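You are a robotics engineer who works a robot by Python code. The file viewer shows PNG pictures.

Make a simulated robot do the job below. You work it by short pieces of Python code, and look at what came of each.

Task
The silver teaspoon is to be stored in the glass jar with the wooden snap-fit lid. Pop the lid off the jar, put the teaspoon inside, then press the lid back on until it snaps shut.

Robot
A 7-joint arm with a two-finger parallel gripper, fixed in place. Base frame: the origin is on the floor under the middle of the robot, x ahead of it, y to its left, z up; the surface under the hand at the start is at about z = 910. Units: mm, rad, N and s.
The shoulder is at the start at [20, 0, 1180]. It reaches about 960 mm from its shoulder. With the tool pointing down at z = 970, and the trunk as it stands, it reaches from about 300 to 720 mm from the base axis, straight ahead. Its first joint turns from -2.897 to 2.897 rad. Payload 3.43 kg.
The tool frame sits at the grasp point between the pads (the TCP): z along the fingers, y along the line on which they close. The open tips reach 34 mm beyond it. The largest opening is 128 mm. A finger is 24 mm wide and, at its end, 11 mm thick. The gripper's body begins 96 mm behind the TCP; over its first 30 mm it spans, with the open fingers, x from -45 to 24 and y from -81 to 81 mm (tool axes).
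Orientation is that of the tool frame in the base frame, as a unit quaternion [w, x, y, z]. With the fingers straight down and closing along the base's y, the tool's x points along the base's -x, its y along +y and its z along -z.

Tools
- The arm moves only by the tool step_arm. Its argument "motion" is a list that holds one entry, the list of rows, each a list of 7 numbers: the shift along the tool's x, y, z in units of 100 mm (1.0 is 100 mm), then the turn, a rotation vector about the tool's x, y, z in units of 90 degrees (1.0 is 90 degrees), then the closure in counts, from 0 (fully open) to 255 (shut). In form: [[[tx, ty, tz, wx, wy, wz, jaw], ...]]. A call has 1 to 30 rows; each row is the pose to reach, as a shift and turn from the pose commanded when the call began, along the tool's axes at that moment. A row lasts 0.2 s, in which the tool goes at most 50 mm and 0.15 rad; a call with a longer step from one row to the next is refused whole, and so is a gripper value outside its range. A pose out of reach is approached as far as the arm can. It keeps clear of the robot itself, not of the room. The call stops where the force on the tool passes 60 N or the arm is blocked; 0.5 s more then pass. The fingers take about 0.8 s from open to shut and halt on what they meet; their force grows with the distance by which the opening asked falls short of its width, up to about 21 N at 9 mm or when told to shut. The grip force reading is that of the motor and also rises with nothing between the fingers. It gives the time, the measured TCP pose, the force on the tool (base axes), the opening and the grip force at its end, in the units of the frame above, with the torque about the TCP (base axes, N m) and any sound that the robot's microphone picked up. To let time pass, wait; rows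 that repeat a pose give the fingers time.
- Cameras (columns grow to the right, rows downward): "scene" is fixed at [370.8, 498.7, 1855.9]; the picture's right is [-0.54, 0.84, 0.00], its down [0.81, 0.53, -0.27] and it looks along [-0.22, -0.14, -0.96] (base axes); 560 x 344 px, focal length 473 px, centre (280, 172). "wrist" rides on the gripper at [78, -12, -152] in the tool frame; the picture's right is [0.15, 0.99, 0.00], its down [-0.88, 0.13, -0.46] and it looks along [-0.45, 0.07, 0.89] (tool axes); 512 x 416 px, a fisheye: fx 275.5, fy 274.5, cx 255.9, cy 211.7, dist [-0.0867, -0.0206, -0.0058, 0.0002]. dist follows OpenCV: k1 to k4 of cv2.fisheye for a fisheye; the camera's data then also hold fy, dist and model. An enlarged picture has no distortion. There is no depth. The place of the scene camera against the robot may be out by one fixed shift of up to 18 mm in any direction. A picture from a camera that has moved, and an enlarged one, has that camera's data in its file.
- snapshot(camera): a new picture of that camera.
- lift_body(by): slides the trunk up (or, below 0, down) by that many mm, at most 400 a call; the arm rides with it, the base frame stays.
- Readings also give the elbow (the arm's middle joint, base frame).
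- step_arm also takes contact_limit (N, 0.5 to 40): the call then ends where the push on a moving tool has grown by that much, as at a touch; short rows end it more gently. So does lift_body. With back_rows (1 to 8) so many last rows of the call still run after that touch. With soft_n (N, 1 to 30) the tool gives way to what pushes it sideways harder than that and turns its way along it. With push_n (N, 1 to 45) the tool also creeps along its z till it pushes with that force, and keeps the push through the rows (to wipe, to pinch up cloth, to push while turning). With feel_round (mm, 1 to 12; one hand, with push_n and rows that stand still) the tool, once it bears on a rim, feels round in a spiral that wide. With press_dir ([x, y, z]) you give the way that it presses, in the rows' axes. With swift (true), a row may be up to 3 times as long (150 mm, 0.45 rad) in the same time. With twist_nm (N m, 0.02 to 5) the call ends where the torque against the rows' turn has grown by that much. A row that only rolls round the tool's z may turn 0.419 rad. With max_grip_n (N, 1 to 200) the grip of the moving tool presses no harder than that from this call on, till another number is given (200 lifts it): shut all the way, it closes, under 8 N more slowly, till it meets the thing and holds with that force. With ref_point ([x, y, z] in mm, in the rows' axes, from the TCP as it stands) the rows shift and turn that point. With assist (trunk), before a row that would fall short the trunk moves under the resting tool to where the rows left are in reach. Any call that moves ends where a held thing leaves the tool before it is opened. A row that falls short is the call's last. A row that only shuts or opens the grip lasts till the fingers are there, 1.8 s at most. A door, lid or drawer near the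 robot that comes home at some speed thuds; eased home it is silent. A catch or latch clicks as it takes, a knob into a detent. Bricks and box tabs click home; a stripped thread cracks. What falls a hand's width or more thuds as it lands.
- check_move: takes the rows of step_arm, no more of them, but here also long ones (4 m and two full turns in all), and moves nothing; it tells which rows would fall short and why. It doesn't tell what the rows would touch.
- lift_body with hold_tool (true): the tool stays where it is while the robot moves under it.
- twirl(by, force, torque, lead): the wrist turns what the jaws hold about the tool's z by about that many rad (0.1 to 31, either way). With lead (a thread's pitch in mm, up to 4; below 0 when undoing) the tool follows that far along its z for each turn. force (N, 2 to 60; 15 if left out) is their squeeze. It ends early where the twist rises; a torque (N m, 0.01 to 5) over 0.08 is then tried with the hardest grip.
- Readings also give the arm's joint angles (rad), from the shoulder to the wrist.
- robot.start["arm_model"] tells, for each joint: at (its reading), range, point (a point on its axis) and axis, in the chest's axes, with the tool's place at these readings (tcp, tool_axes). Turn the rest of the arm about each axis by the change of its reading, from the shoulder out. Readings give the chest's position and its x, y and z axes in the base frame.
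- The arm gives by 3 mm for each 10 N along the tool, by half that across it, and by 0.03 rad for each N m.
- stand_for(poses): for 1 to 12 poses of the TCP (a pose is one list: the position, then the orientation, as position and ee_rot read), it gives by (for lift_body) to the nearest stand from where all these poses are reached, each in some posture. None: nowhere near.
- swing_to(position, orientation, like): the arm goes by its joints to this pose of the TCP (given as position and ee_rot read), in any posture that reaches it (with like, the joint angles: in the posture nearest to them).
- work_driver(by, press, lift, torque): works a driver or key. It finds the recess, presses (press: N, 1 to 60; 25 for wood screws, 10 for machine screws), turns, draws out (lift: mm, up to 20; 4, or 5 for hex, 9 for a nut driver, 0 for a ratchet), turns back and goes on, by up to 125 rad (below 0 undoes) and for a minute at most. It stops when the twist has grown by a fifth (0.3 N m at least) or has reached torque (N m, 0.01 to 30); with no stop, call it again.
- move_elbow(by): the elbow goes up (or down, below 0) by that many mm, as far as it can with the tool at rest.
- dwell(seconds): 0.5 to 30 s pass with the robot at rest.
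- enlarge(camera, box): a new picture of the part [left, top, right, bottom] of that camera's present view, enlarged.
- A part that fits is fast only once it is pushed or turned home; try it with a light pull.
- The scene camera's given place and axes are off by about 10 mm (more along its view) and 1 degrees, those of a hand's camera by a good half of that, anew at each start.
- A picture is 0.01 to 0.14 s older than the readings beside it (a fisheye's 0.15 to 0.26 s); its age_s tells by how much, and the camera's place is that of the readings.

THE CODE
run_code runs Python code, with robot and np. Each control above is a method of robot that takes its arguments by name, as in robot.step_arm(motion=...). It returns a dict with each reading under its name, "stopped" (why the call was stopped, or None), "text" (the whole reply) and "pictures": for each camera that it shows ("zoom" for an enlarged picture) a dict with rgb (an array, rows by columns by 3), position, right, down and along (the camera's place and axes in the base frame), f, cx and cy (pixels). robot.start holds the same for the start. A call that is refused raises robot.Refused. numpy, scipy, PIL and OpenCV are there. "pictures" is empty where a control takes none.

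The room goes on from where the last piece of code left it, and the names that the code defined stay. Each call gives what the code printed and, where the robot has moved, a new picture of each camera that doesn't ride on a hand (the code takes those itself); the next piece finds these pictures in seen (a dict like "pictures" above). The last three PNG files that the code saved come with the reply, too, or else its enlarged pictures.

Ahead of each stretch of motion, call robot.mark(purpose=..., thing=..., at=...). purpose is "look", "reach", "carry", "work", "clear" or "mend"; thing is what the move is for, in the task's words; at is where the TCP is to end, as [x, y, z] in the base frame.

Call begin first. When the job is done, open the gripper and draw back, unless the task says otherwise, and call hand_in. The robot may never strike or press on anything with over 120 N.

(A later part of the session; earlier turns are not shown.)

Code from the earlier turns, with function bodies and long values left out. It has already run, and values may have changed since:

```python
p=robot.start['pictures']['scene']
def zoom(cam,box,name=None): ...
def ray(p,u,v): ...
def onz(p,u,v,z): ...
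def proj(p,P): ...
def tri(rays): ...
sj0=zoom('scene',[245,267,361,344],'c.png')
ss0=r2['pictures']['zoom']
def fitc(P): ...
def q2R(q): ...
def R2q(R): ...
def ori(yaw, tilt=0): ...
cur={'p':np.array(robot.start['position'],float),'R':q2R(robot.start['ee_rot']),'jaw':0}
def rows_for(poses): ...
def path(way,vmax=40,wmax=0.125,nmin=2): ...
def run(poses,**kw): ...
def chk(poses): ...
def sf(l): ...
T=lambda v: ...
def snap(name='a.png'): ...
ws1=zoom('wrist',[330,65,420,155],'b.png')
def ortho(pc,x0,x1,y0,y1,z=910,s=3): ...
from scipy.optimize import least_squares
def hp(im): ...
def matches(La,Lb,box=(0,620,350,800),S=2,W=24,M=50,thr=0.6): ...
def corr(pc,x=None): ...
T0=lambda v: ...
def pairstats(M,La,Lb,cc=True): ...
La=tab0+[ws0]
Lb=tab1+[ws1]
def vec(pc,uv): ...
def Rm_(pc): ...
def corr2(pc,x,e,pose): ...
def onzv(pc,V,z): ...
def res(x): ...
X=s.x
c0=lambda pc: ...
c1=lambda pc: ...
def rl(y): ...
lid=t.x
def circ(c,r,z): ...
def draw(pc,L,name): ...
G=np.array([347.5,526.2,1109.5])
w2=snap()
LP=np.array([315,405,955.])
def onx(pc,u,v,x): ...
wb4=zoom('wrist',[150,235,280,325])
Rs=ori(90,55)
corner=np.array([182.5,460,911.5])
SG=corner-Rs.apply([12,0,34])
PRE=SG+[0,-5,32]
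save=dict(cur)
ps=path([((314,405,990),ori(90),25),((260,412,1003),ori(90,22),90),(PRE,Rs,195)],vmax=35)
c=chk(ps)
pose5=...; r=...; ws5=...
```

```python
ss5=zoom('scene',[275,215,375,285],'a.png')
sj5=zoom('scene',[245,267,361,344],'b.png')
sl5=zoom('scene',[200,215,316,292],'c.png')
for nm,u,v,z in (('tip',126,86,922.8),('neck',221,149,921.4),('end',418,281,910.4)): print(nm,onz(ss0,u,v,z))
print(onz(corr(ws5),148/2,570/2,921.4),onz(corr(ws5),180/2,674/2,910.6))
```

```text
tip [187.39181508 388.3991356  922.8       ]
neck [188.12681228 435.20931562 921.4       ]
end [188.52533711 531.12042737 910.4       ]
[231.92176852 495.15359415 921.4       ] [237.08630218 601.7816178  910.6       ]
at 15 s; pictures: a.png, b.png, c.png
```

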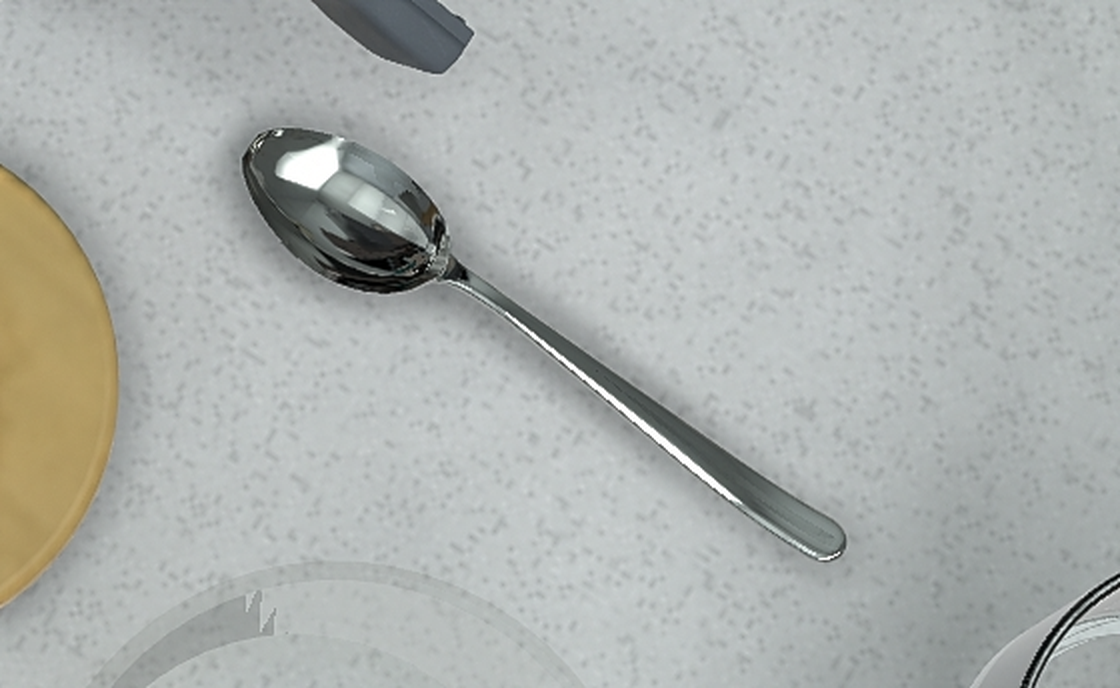

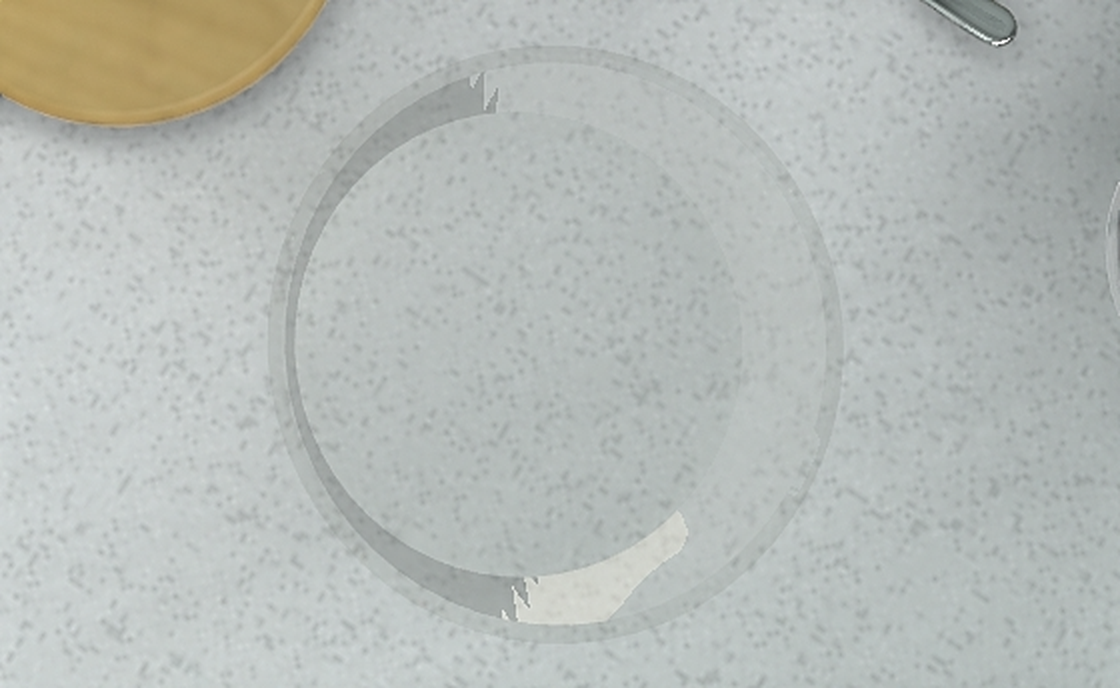

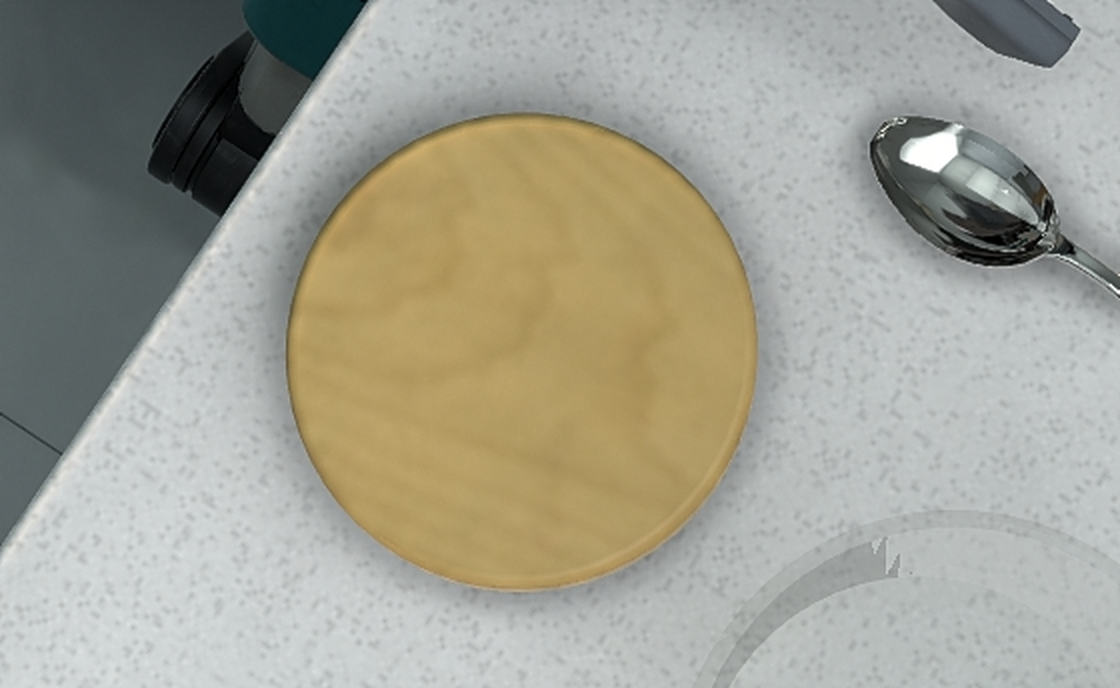

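```python
Ms=matches([c0(z) for z in La[:5]]+[c1(z) for z in Lb[:5]],[ss0,ss5,sj0,sl5],box=(80,480,330,700))
print(len(Ms))
PW=np.array([onz(m[0],*m[1],X[6]) for m in Ms]); VS=np.array([vec(m[2],m[3]) for m in Ms])
def rs(x):
    e=list((onzv(corr(p,x),VS,X[6])-PW)[:,:2].ravel()/.5)
    e+=[(np.linalg.norm(onz(corr(sj0,x),u/2,v/2,1085)[:2]-lid[:2])-50)/.2 for u,v in [(267,345),(851,345),(557,42),(562,651)]]
    return np.r_[e,x[:3]/15,x[3:]/.02]
t=least_squares(rs,np.zeros(6),loss='soft_l1',x_scale=[1,1,1,.001,.001,.001]); cs=t.x; print(cs.round(3),np.median(abs(t.fun))*.5,t.fun[-10:].round(1))
SP={}
for nm,u,v,z in (('tip',253,140,922.8),('neck',449,268,921.4),('end',842,555,910.4)): SP[nm]=onz(corr(ss5,cs),u/2,v/2,z); print(nm,SP[nm])
for nm,u,v,z in (('tip',126,86,922.8),('neck',221,149,921.4),('end',418,281,910.4)): print('old',nm,onz(corr(ss0,cs),u,v,z))
print('rim',fitc([onz(corr(sj5,cs),u/2,v/2,1071) for u,v in [(269,343),(843,343),(554,45),(558,643)]]))
print('lid',fitc([onz(corr(sl5,cs),u/2,v/2,931.5) for u,v in [(286,355),(758,350),(527,112),(517,592)]]))
print(tri([ray(corr(ss5,cs),449/2,268/2),ray(corr(ws5),148/2,570/2)]),tri([ray(corr(ss5,cs),842/2,555/2),ray(corr(ws5),180/2,674/2)]))
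print(proj(corr(ws5),pose5[0]+pose5[1].apply([[12,-15,34],[12,15,34]]))*2)
```

```text
137
[-2.271  2.482 22.511  0.008  0.004 -0.001] 0.07415550445682584 [-0.6 -1.   0.1 -0.1 -0.2  0.2  1.5  0.4  0.2 -0. ]
tip [232.35053113 441.87061772 922.8       ]
neck [232.46568461 487.54870062 921.4       ]
end [236.47922294 581.25363354 910.4       ]
old tip [181.59916554 385.81418036 922.8       ]
old neck [182.33510169 431.591384   921.4       ]
old end [182.65149241 525.36992895 910.4       ]
rim (array([346.7, 525.5]), np.float64(50.0), np.float64(0.06))
lid (array([314.5, 404.2]), np.float64(50.1), np.float64(0.19))
(array([231.80838482, 487.75193264, 923.54773925]), [np.float64(0.9860077751628102), np.float64(0.9860077751628811)]) (array([235.93564432, 580.98775031, 915.52046931]), [np.float64(1.2808928636564527), np.float64(1.2808928636564783)])
[[360.66987171 662.20466277]
 [592.29261319 694.01851887]]
at 15 s; pictures: none, as the robot has not moved
```

```python
Rs=ori(88,55)
corner=np.array([233.6,516.5,912.5]); SG=corner-Rs.apply([12,0,34]); print(SG)
ps=path([(SG+[-8,-12,28],Rs,200),(SG+[0,0,13],Rs,203)],vmax=25)
print(np.array([a[0] for a in ps]).round(0)); c=chk(ps+[(SG,Rs,203)])
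if 'every row is in reach' in c['text']:
    robot.mark(purpose='reach',thing='silver teaspoon',at=SG.tolist())
    r=run(ps)
    pose6=(np.array(r['position']),q2R(r['ee_rot']))
    w6=snap(); ws6=zoom('wrist',[210,120,320,230],'b.png'); ss6=zoom('scene',[275,215,375,285],'c.png')
    print(pose6[0]+pose6[1].apply([12,0,34]))
```

```text
[232.86821855 495.54452102 941.83142337]
[[191. 444. 973.]
 [207. 461. 972.]
 [220. 477. 971.]
 [230. 491. 963.]
 [233. 496. 955.]]
every row is in reach
t: 16.1
position: [229.7, 495.9, 955.1]
ee_rot: [0.332, -0.617, 0.638, 0.32]
wrist_force: [0.6, 0.1, 0.2]
wrist_torque: [0.0, -0.02, 0.0]
gripper_width: 26.6
grip_force: 0.1
joint angles: [-0.164, 0.976, 0.888, 2.274, -0.136, -0.515, -0.871]
elbow: [322.6, 79.3, 1362.7]
joints allow a turn about the tool's z of: [5.585, -3.84]
trunk travel left (down, up): [-244.0, 81.0]
chest position: [-0.6, -0.0, 1179.7]
chest axes: [[1.0, 0.0, 0.0], [0.0, 1.0, 0.0], [0.0, 0.0, 1.0]]
[230.45492649 516.80706418 925.73463344]
at 16 s; pictures: scene, a.png, b.png, c.png
```

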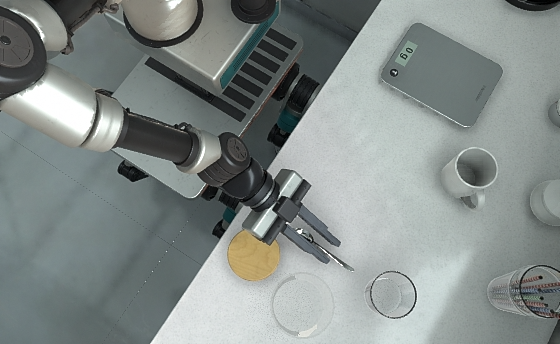

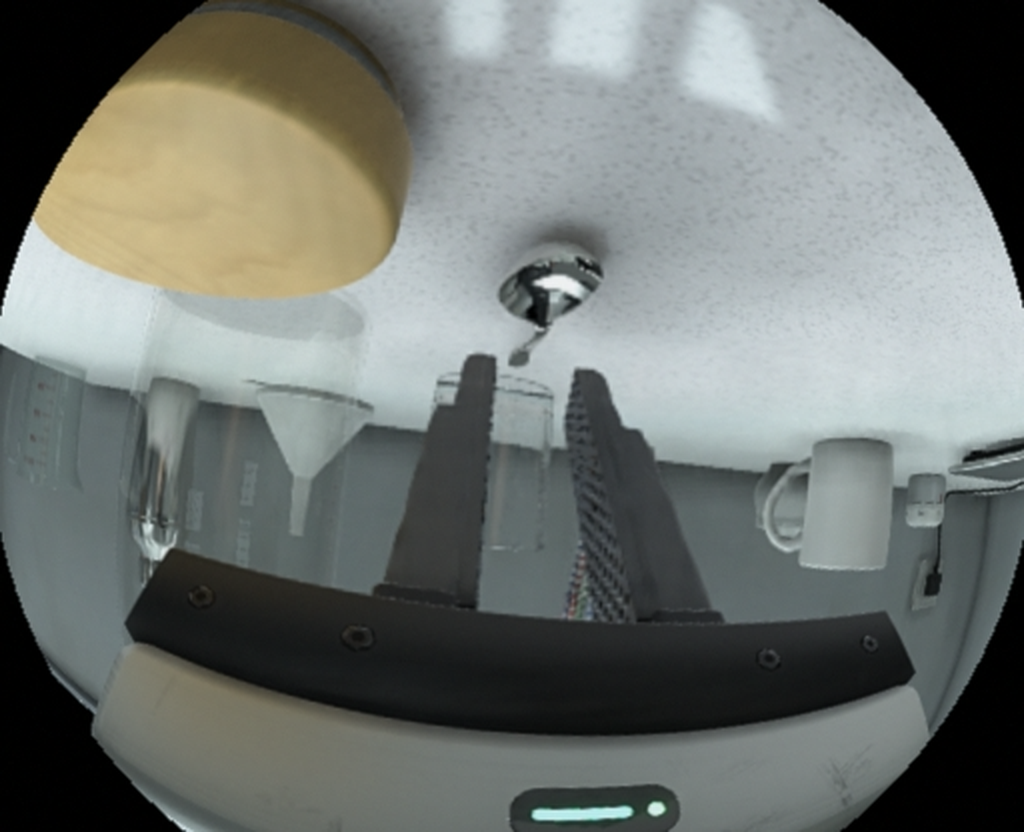

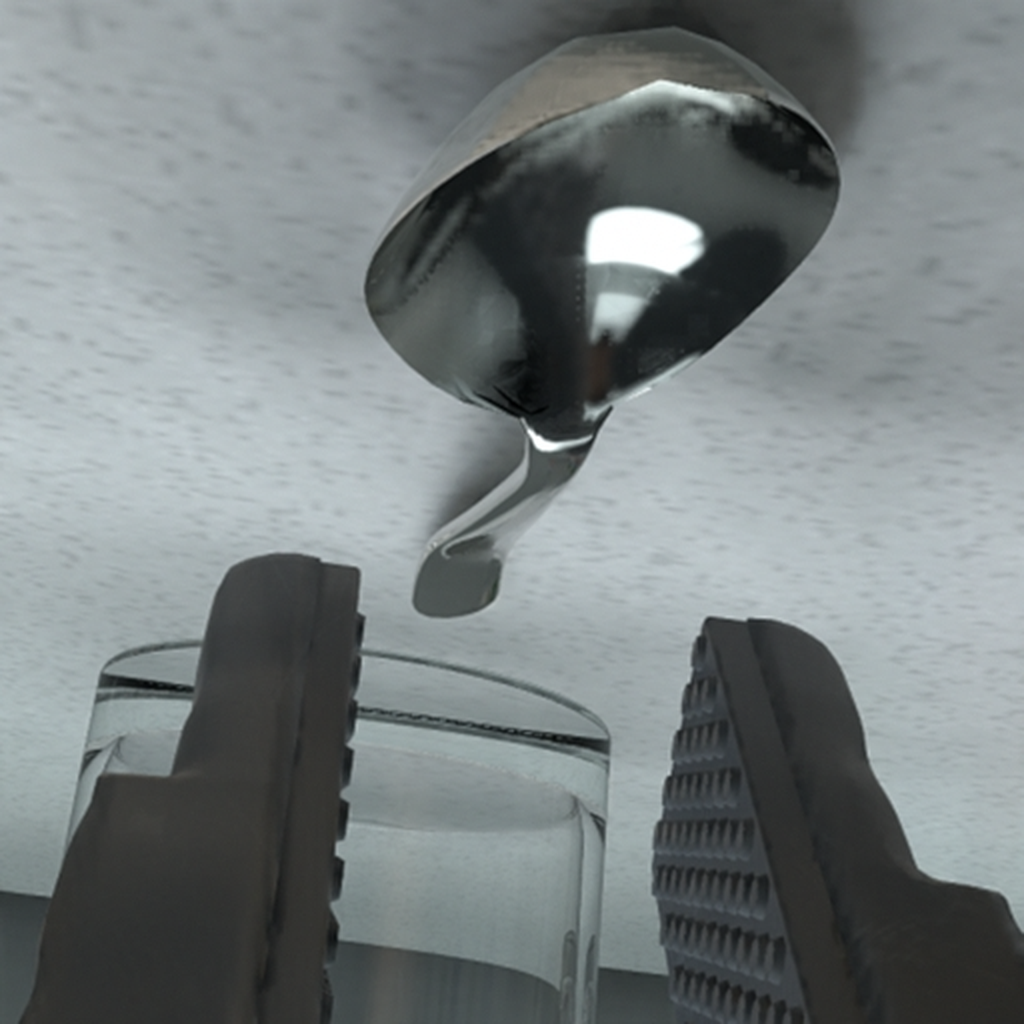

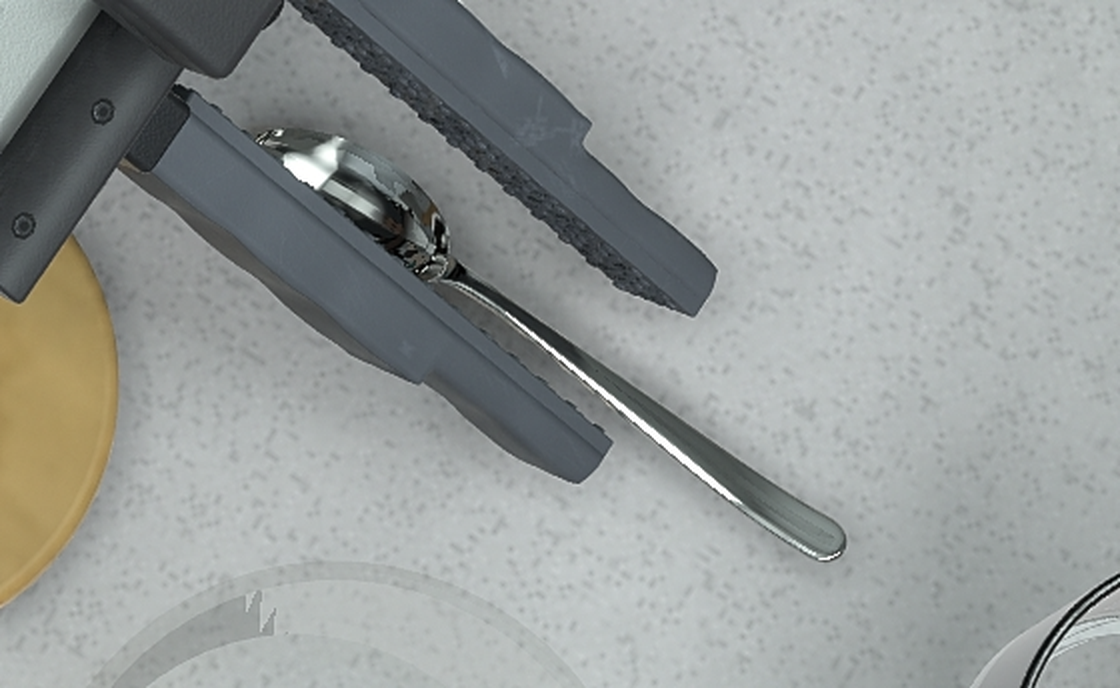

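```python
def ony(pc,u,v,y):
    o,d=ray(pc,u,v); return o+d*(y-o[1])/d[1]
W=corr(ws6)
print('tips',ony(W,359/2,567/2,516.4),ony(W,707/2,617/2,517.3))
print('bowl bottom',ony(W,660/2,27/2,460))
print('tip',ony(W,662/2,80/2,442),'neck',ony(W,565/2,425/2,487.6),'end',ony(W,450/2,616/2,581))
for (u,v),y in (((558,450),495),((548,480),510),((530,495),520),((480,535),550)): print(ony(W,u/2,v/2,y))
z2=zoom('wrist',[210,120,320,230]); print(np.abs(z2['rgb'].astype(float)-ws6['rgb']).mean())
```

```text
tips [246.5279757  516.4        927.04776623] [217.98571665 517.3        927.11804307]
bowl bottom [232.25738878 460.         907.48671305]
tip [233.37391875 442.         919.85367883] neck [233.23291267 487.6        922.81990657] end [237.15245089 581.         913.85195921]
[233.04543285 495.         922.2144992 ]
[232.60900168 510.         919.78370134]
[233.34511195 520.         918.09463024]
[236.04641371 550.         913.39043495]
16.260210673014324
at 16 s; pictures: 087_zoom.png
```

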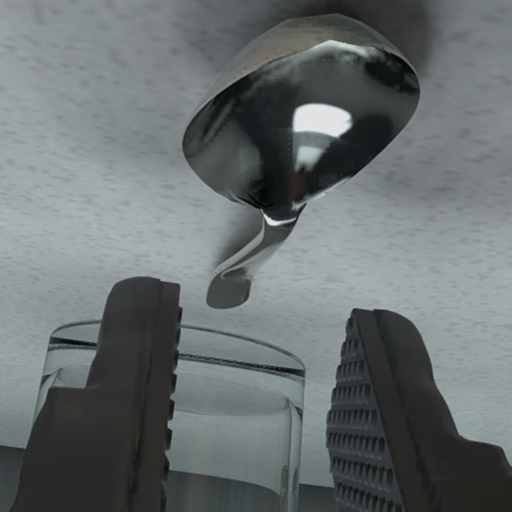

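```python
P0=cur['p'].copy(); SG=P0+[1,0,-15]
robot.mark(purpose='reach',thing='silver teaspoon',at=SG.tolist())
r=run([(P0+(SG-P0)*k,Rs,j) for k,j in ((.33,207),(.66,211),(1,215))],contact_limit=3)
if not r['stopped']:
    r=run([(SG,Rs,255)])
pose7=(np.array(r['position']),q2R(r['ee_rot']))
ws7=zoom('wrist',[210,120,320,230],'b.png'); ss7=zoom('scene',[275,215,375,285],'c.png')
```

```text
t: 17.2
position: [232.0, 493.7, 941.0]
ee_rot: [0.332, -0.617, 0.637, 0.32]
wrist_force: [-0.3, 0.3, 0.7]
wrist_torque: [0.01, 0.02, 0.01]
gripper_width: 19.4
grip_force: 0.1
joint angles: [-0.175, 1.014, 0.864, 2.267, -0.157, -0.539, -0.88]
elbow: [327.1, 82.8, 1350.5]
joints allow a turn about the tool's z of: [5.585, -3.84]
trunk travel left (down, up): [-244.0, 81.0]
chest position: [-0.6, -0.0, 1179.7]
chest axes: [[1.0, 0.0, 0.0], [0.0, 1.0, 0.0], [0.0, 0.0, 1.0]]
t: 17.8
position: [232.1, 494.0, 940.9]
ee_rot: [0.332, -0.617, 0.637, 0.32]
wrist_force: [-0.5, -0.3, 0.5]
mean force: [-0.37, -0.2, 0.08]
wrist_torque: [0.01, 0.01, 0.0]
gripper_width: 5.3
grip_force: 20.7
joint angles: [-0.175, 1.014, 0.864, 2.265, -0.157, -0.539, -0.881]
elbow: [327.1, 82.8, 1350.5]
joints allow a turn about the tool's z of: [5.585, -3.84]
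trunk travel left (down, up): [-244.0, 81.0]
chest position: [-0.6, -0.0, 1179.6]
chest axes: [[1.0, 0.0, 0.0], [0.0, 1.0, 0.0], [0.0, 0.0, 1.0]]
at 18 s; pictures: scene, b.png, c.png
```

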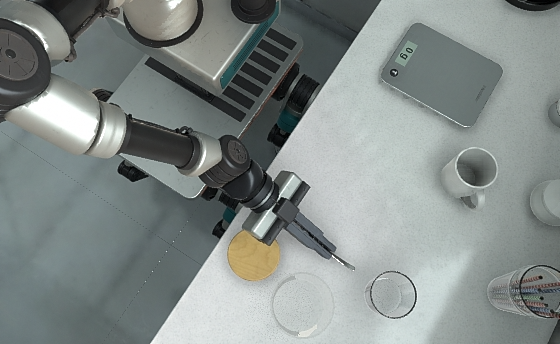

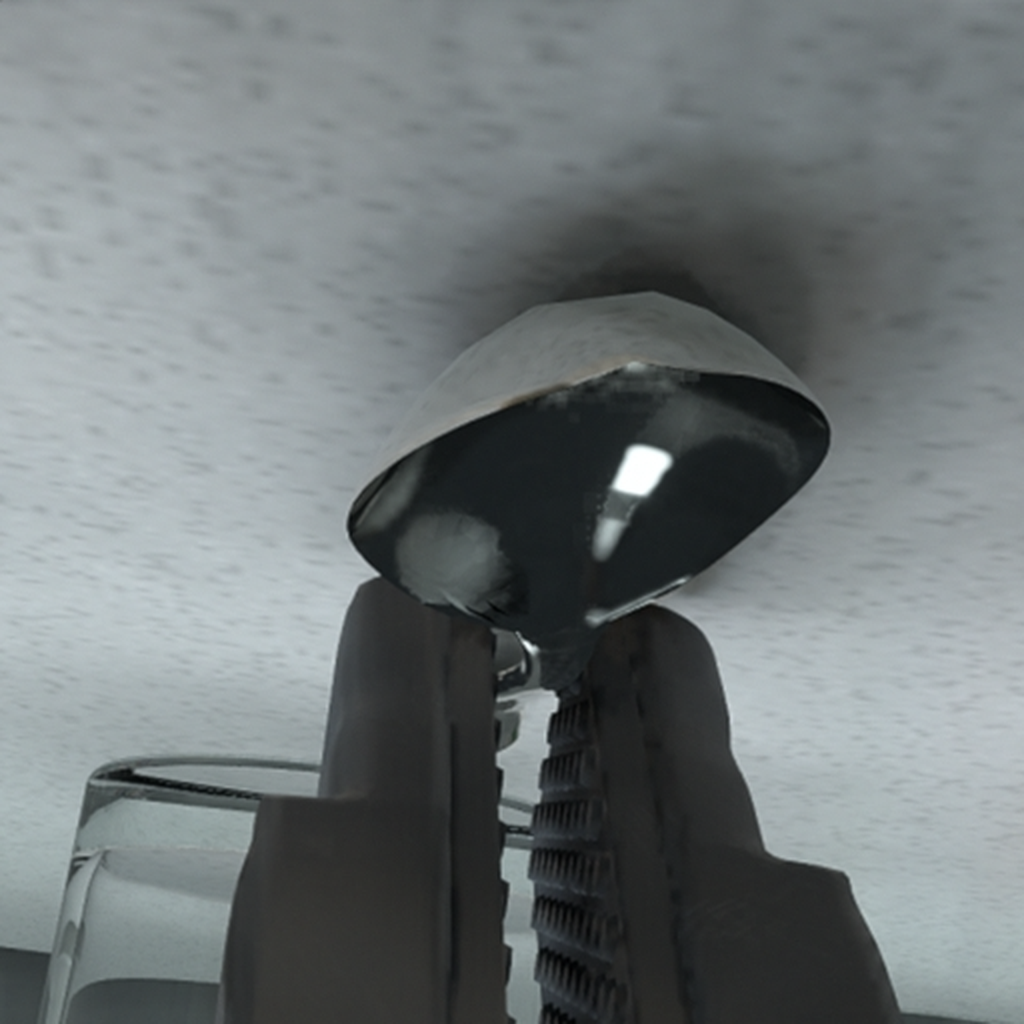

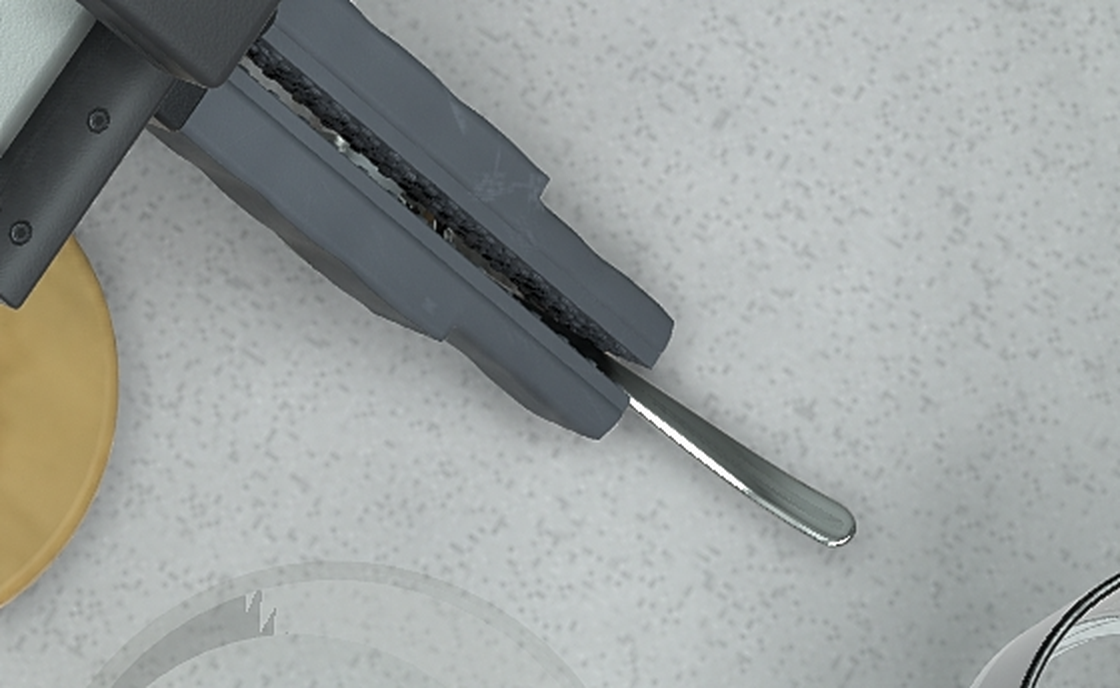

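```python
Ti=lambda P,ps_: ps_[1].inv().apply(np.array(P)-ps_[0])
e7=onz(corr(ss7,cs),853/2,539/2,911); sp_end=Ti(e7,pose7); sp_tip=Ti([232.5,442,921.5],pose7); print(e7,sp_end,sp_tip)
Rj=ori(90,-4); OV=np.array([347.3,538,1182])
ps=path([(SG+[0,0,35],ori(88,52),255),((240,498,1095),ori(89,22),255),((285,515,1182),ori(90,3),255),(OV,Rj,255)],vmax=32,wmax=.11)
print(np.array([np.r_[a[0],a[0]+a[1].apply(sp_end)] for a in ps]).round(0)); c=chk(ps)
if 'every row is in reach' in c['text']:
    robot.mark(purpose='carry',thing='silver teaspoon',at=OV.tolist())
    r=run(ps)
    pose8=(np.array(r['position']),q2R(r['ee_rot']))
    w8=snap(); ws8=zoom('wrist',[210,120,320,230],'b.png'); wj8=zoom('wrist',[185,70,345,230]); draw(corr(wj8),[circ((346.8,525.5),47,1071),circ((346.8,525.5),47,914),pose8[0]+pose8[1].apply([sp_end,sp_tip])],'c.png')
```

```text
[232.75565677 581.4412653  911.        ] [-25.73567023   2.28460566  88.72919823] [ 45.72738254  -2.07337135 -31.38833569]
[[ 234.  496.  956.  235.  582.  924.]
 [ 234.  496.  981.  235.  581.  944.]
 [ 234.  496. 1006.  234.  576.  961.]
 [ 235.  496. 1030.  235.  572.  977.]
 [ 236.  497. 1053.  236.  566.  992.]
 [ 238.  497. 1076.  237.  560. 1009.]
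 [ 241.  498. 1102.  240.  554. 1028.]
 [ 250.  502. 1136.  249.  549. 1057.]
 [ 266.  508. 1168.  264.  547. 1084.]
 [ 285.  515. 1182.  283.  545. 1095.]
 [ 310.  524. 1182.  308.  550. 1093.]
 [ 334.  533. 1182.  331.  554. 1092.]
 [ 347.  538. 1182.  345.  557. 1092.]]
every row is in reach
t: 21.0
position: [346.1, 536.4, 1182.6]
ee_rot: [-0.026, -0.706, 0.708, -0.023]
wrist_force: [-0.3, -0.1, 0.5]
wrist_torque: [0.02, 0.04, -0.01]
gripper_width: 5.3
grip_force: 21.2
joint angles: [-0.942, 0.855, 0.26, 0.709, -0.225, 1.658, -0.459]
elbow: [186.3, 244.9, 1387.9]
joints allow a turn about the tool's z of: [3.665, -2.618]
trunk travel left (down, up): [-244.0, 81.0]
chest position: [-0.7, -0.1, 1179.7]
chest axes: [[1.0, 0.0, 0.0001], [0.0, 1.0, 0.0001], [-0.0001, -0.0001, 1.0]]
at 21 s; pictures: scene, a.png, b.png, c.png
```

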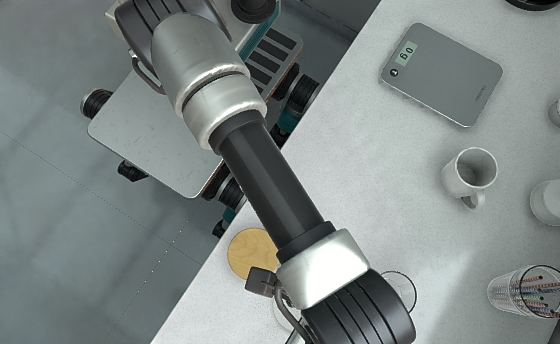

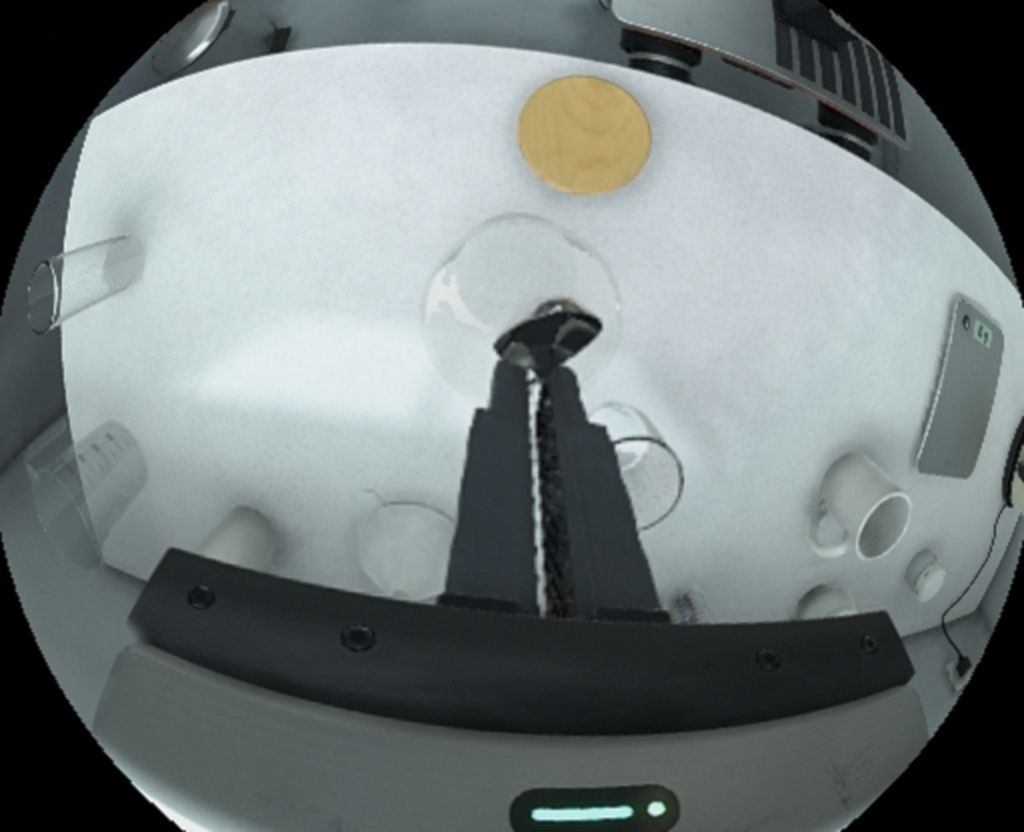

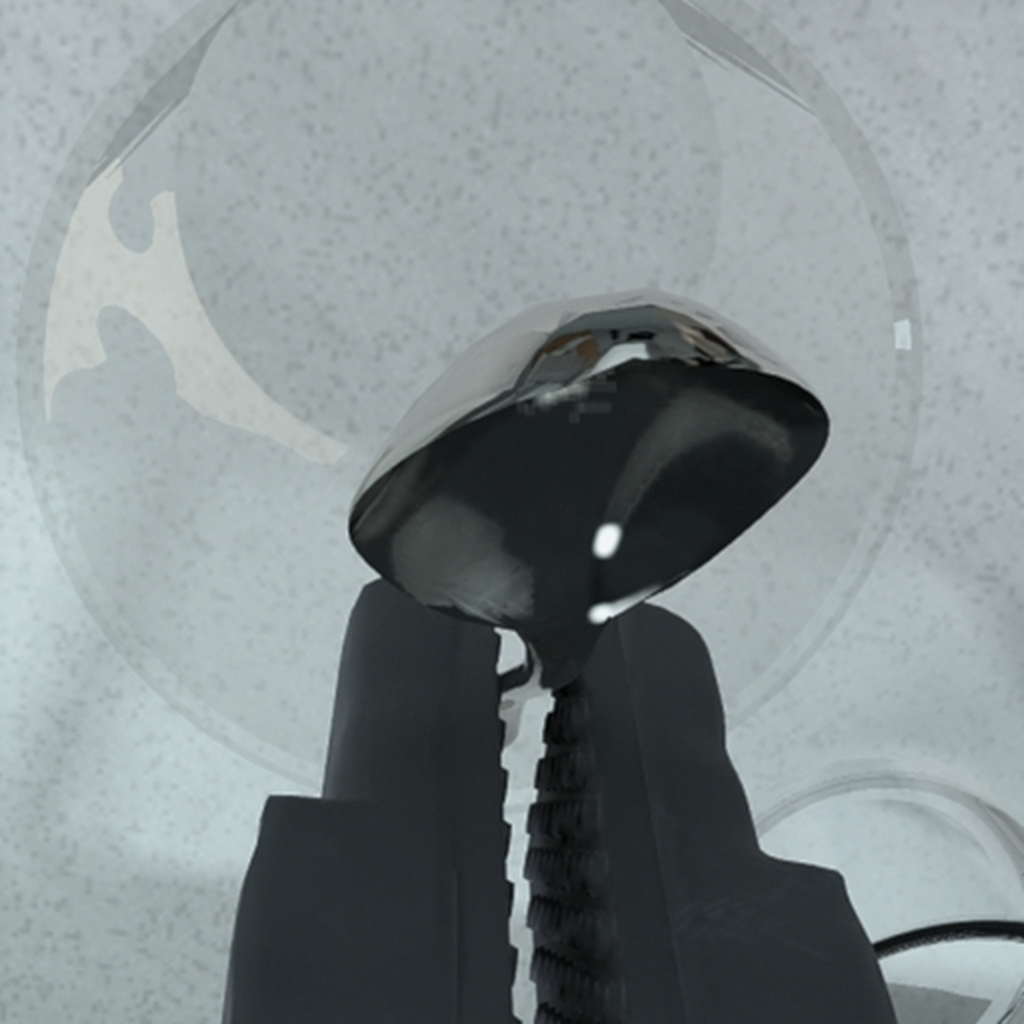

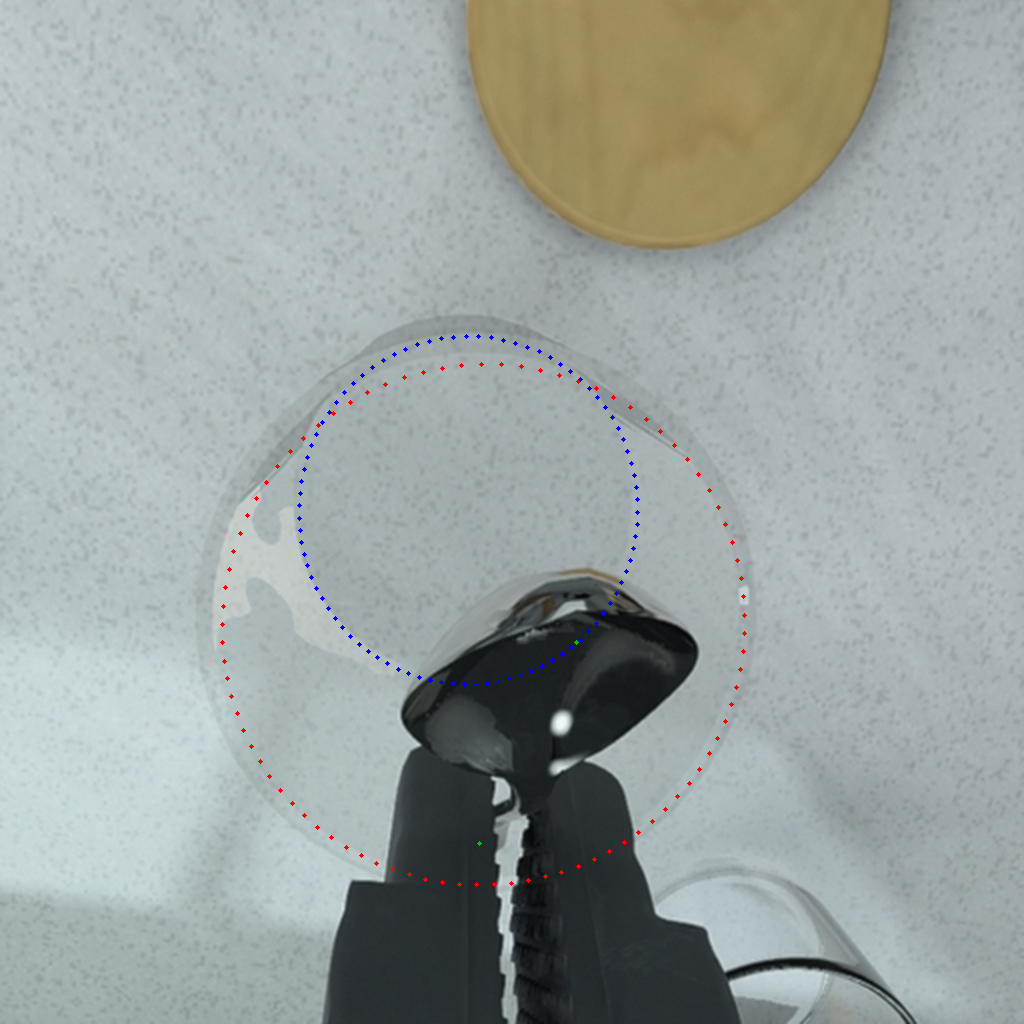

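```python
IN=np.array([348,538,1004.])
robot.mark(purpose='carry',thing='silver teaspoon',at=IN.tolist())
r=run(path([((348,538,1022),Rj,255)],vmax=24))
if not r['stopped'] and np.linalg.norm(r['wrist_force'])<2.5:
    r=run([((348,538,z),Rj,255) for z in np.arange(1019,1003,-3)],contact_limit=1.5)
pose9=(np.array(r['position']),q2R(r['ee_rot']))
w9=snap(); ws9=zoom('wrist',[210,120,320,230],'b.png')
```

```text
t: 23.0
position: [347.6, 537.5, 1022.6]
ee_rot: [-0.026, -0.706, 0.708, -0.023]
wrist_force: [0.7, -0.6, -0.8]
wrist_torque: [-0.01, 0.01, 0.01]
gripper_width: 5.3
grip_force: 21.3
joint angles: [-0.93, 0.92, 0.213, 1.051, -0.209, 1.253, -0.429]
elbow: [199.0, 252.5, 1367.2]
joints allow a turn about the tool's z of: [3.84, -2.793]
trunk travel left (down, up): [-244.0, 81.0]
chest position: [-0.6, -0.0, 1180.4]
chest axes: [[1.0, 0.0, 0.0], [0.0, 1.0, 0.0], [0.0, 0.0, 1.0]]
t: 24.8
position: [347.6, 537.0, 1004.3]
ee_rot: [-0.026, -0.706, 0.708, -0.023]
wrist_force: [0.1, 0.2, -0.4]
wrist_torque: [0.04, 0.01, -0.01]
gripper_width: 5.3
grip_force: 20.8
joint angles: [-0.932, 0.941, 0.209, 1.063, -0.213, 1.218, -0.428]
elbow: [199.4, 253.7, 1365.0]
joints allow a turn about the tool's z of: [3.84, -2.793]
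trunk travel left (down, up): [-244.0, 81.0]
chest position: [-0.6, -0.0, 1180.3]
chest axes: [[1.0, 0.0, 0.0], [0.0, 1.0, 0.0], [0.0, 0.0, 1.0]]
at 25 s; pictures: scene, a.png, b.png
```

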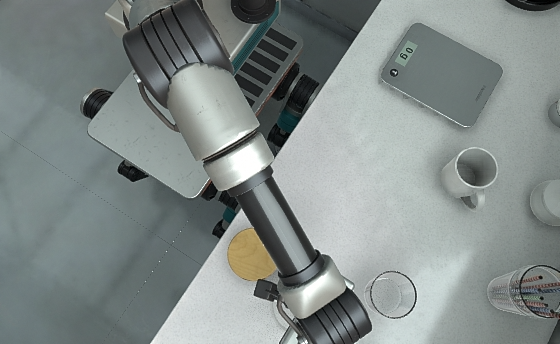

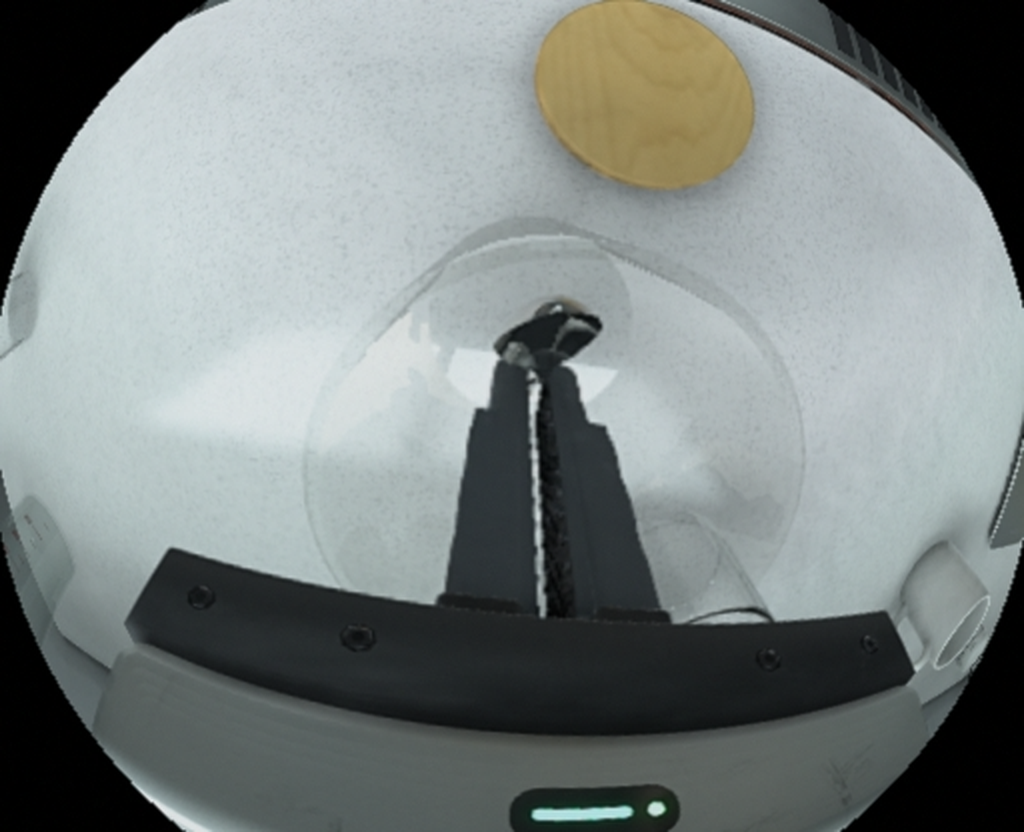

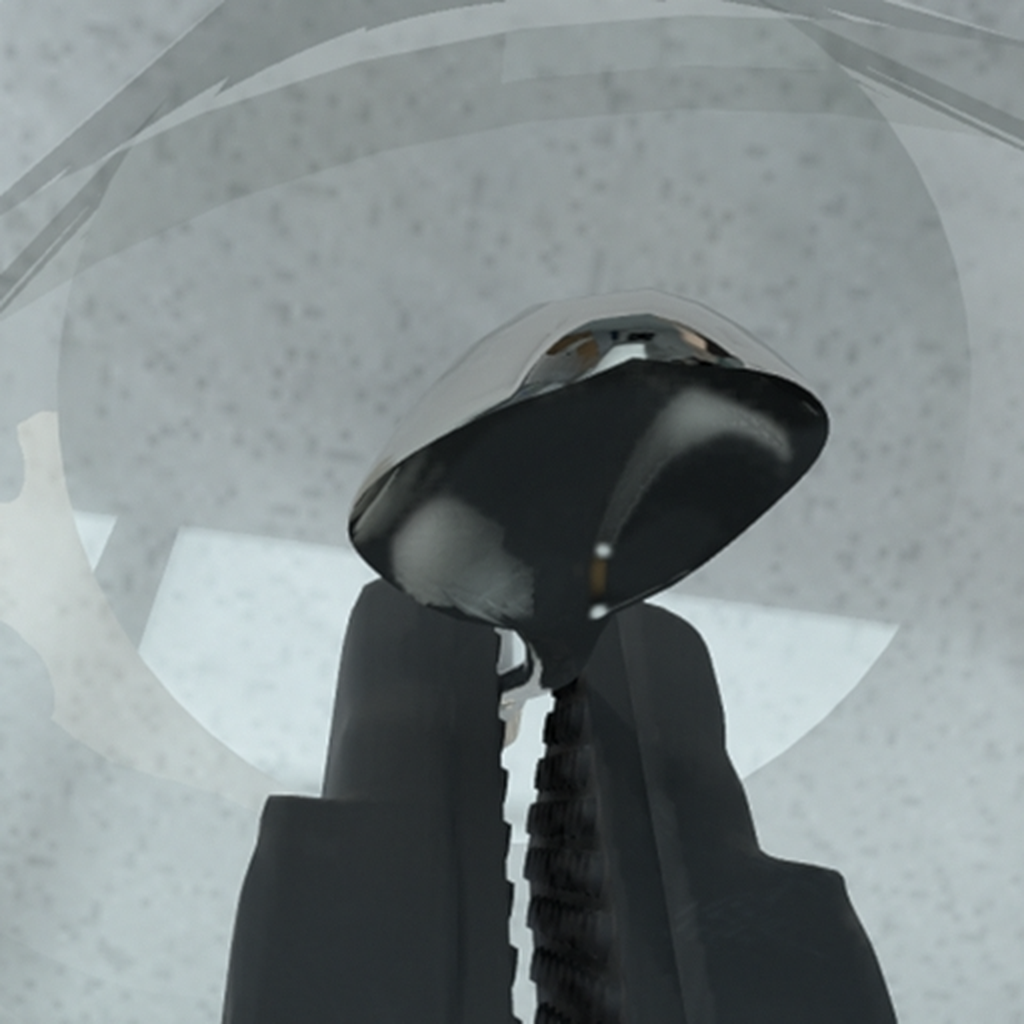

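```python
robot.mark(purpose='clear',thing='silver teaspoon',at=[347,535,1125])
r=run([(cur['p'],Rj,219)])
w10=snap(); ws10=zoom('wrist',[200,100,330,230],'b.png')
```

```text
t: 25.3
position: [347.7, 536.9, 1004.3]
ee_rot: [-0.026, -0.706, 0.708, -0.023]
wrist_force: [-0.1, 0.2, 0.5]
mean force: [-0.34, -0.21, -0.06]
wrist_torque: [0.02, 0.0, 0.0]
gripper_width: 17.6
grip_force: 0.2
joint angles: [-0.93, 0.941, 0.209, 1.065, -0.213, 1.218, -0.428]
elbow: [197.4, 252.7, 1363.8]
joints allow a turn about the tool's z of: [3.84, -2.793]
trunk travel left (down, up): [-244.0, 81.0]
chest position: [-0.6, -0.0, 1180.3]
chest axes: [[1.0, 0.0, 0.0], [0.0, 1.0, 0.0], [0.0, 0.0, 1.0]]
at 25 s; pictures: scene, a.png, b.png
```

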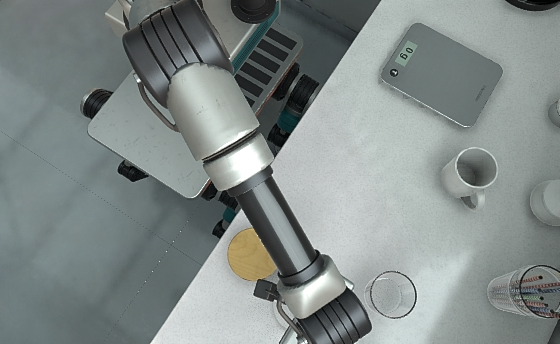

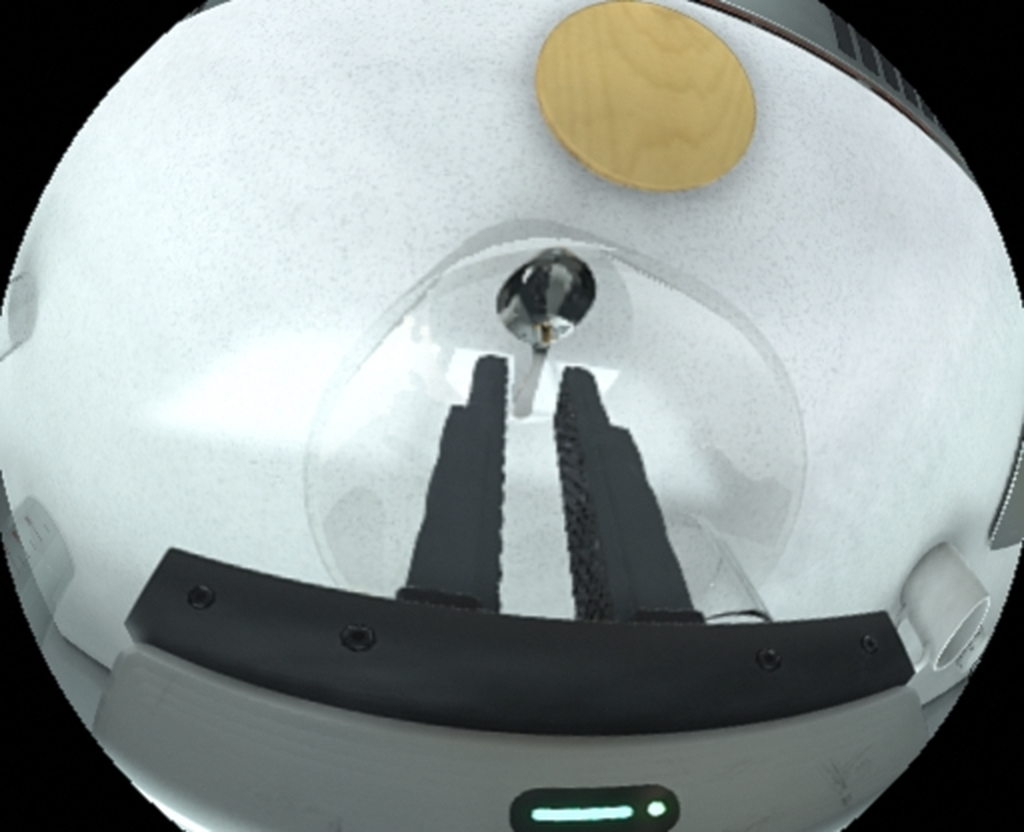

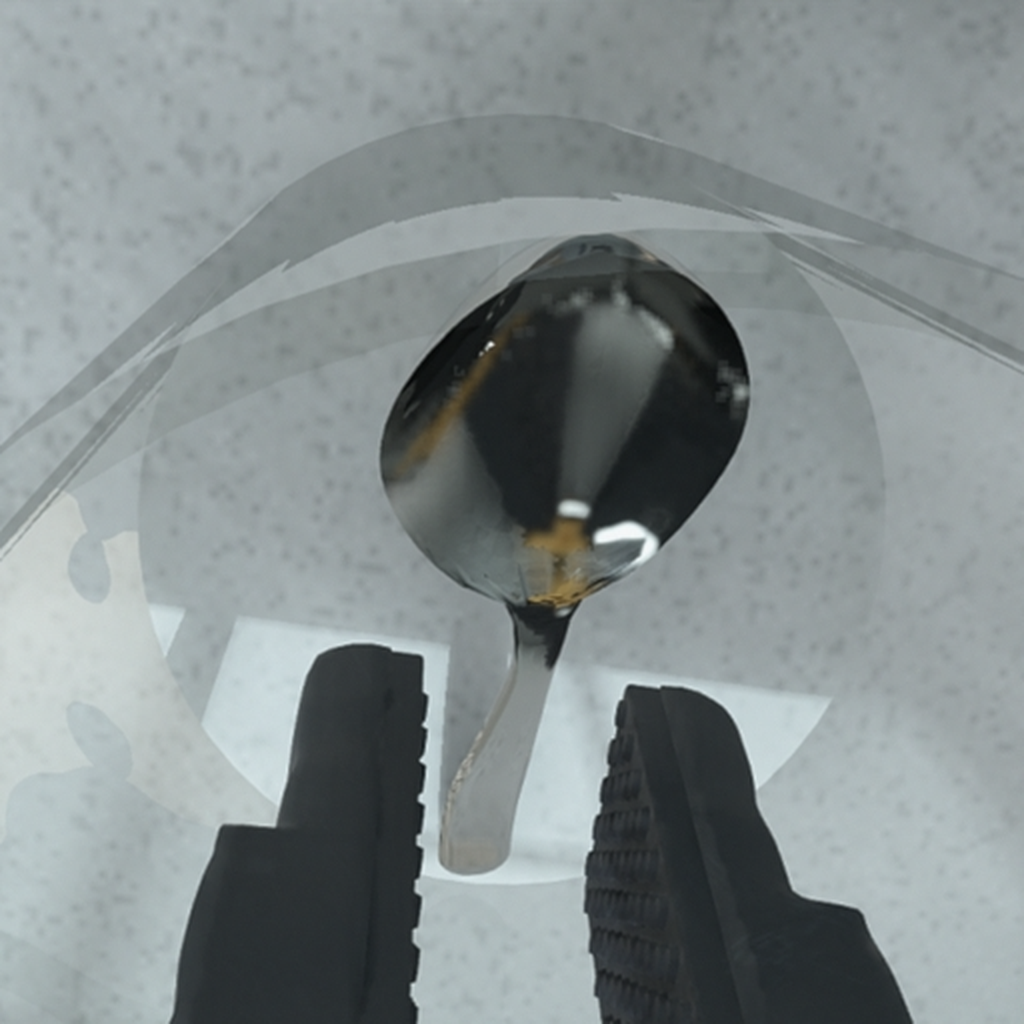

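```python
ps=path([((348,538,1105),Rj,219),((344,518,1135),ori(90,-3),219),((330,460,1140),ori(90,-1),150),((316,408,1105),ori(90),50),((315,405,1050),ori(90),8),((315,405,985),ori(90),8)],vmax=36)
print(np.array([np.r_[a[0],a[2]] for a in ps]).round(0))
robot.mark(purpose='reach',thing='wooden lid',at=[315,405,955])
r=run(ps)
pose11=(np.array(r['position']),q2R(r['ee_rot']))
wj11=zoom('wrist',[170,80,360,270]); draw(corr(wj11),[circ((314.3,404.5),49.9,932)],'a.png')
sj11=zoom('scene',[245,267,361,344],'b.png')
```

```text
[[ 348.  538. 1024.  219.]
 [ 348.  538. 1056.  219.]
 [ 348.  538. 1091.  219.]
 [ 346.  529. 1126.  219.]
 [ 340.  500. 1138.  195.]
 [ 331.  463. 1140.  153.]
 [ 321.  426. 1127.   98.]
 [ 316.  407. 1101.   46.]
 [ 315.  405. 1064.   18.]
 [ 315.  405. 1027.    8.]
 [ 315.  405. 1000.    8.]
 [ 315.  405.  985.    8.]]
t: 28.3
position: [312.0, 402.8, 984.0]
ee_rot: [-0.002, 0.708, -0.707, 0.001]
wrist_force: [0.9, 0.4, -0.4]
wrist_torque: [-0.02, -0.08, -0.03]
gripper_width: 123.4
grip_force: 0.1
joint angles: [-0.768, 0.593, 0.23, 1.785, -0.187, 0.782, -0.478]
elbow: [179.2, 164.3, 1457.8]
joints allow a turn about the tool's z of: [4.363, -3.142]
trunk travel left (down, up): [-244.0, 81.0]
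chest position: [-0.6, -0.0, 1180.3]
chest axes: [[1.0, 0.0, 0.0], [0.0, 1.0, 0.0], [0.0, 0.0, 1.0]]
at 28 s; pictures: scene, a.png, b.png
```

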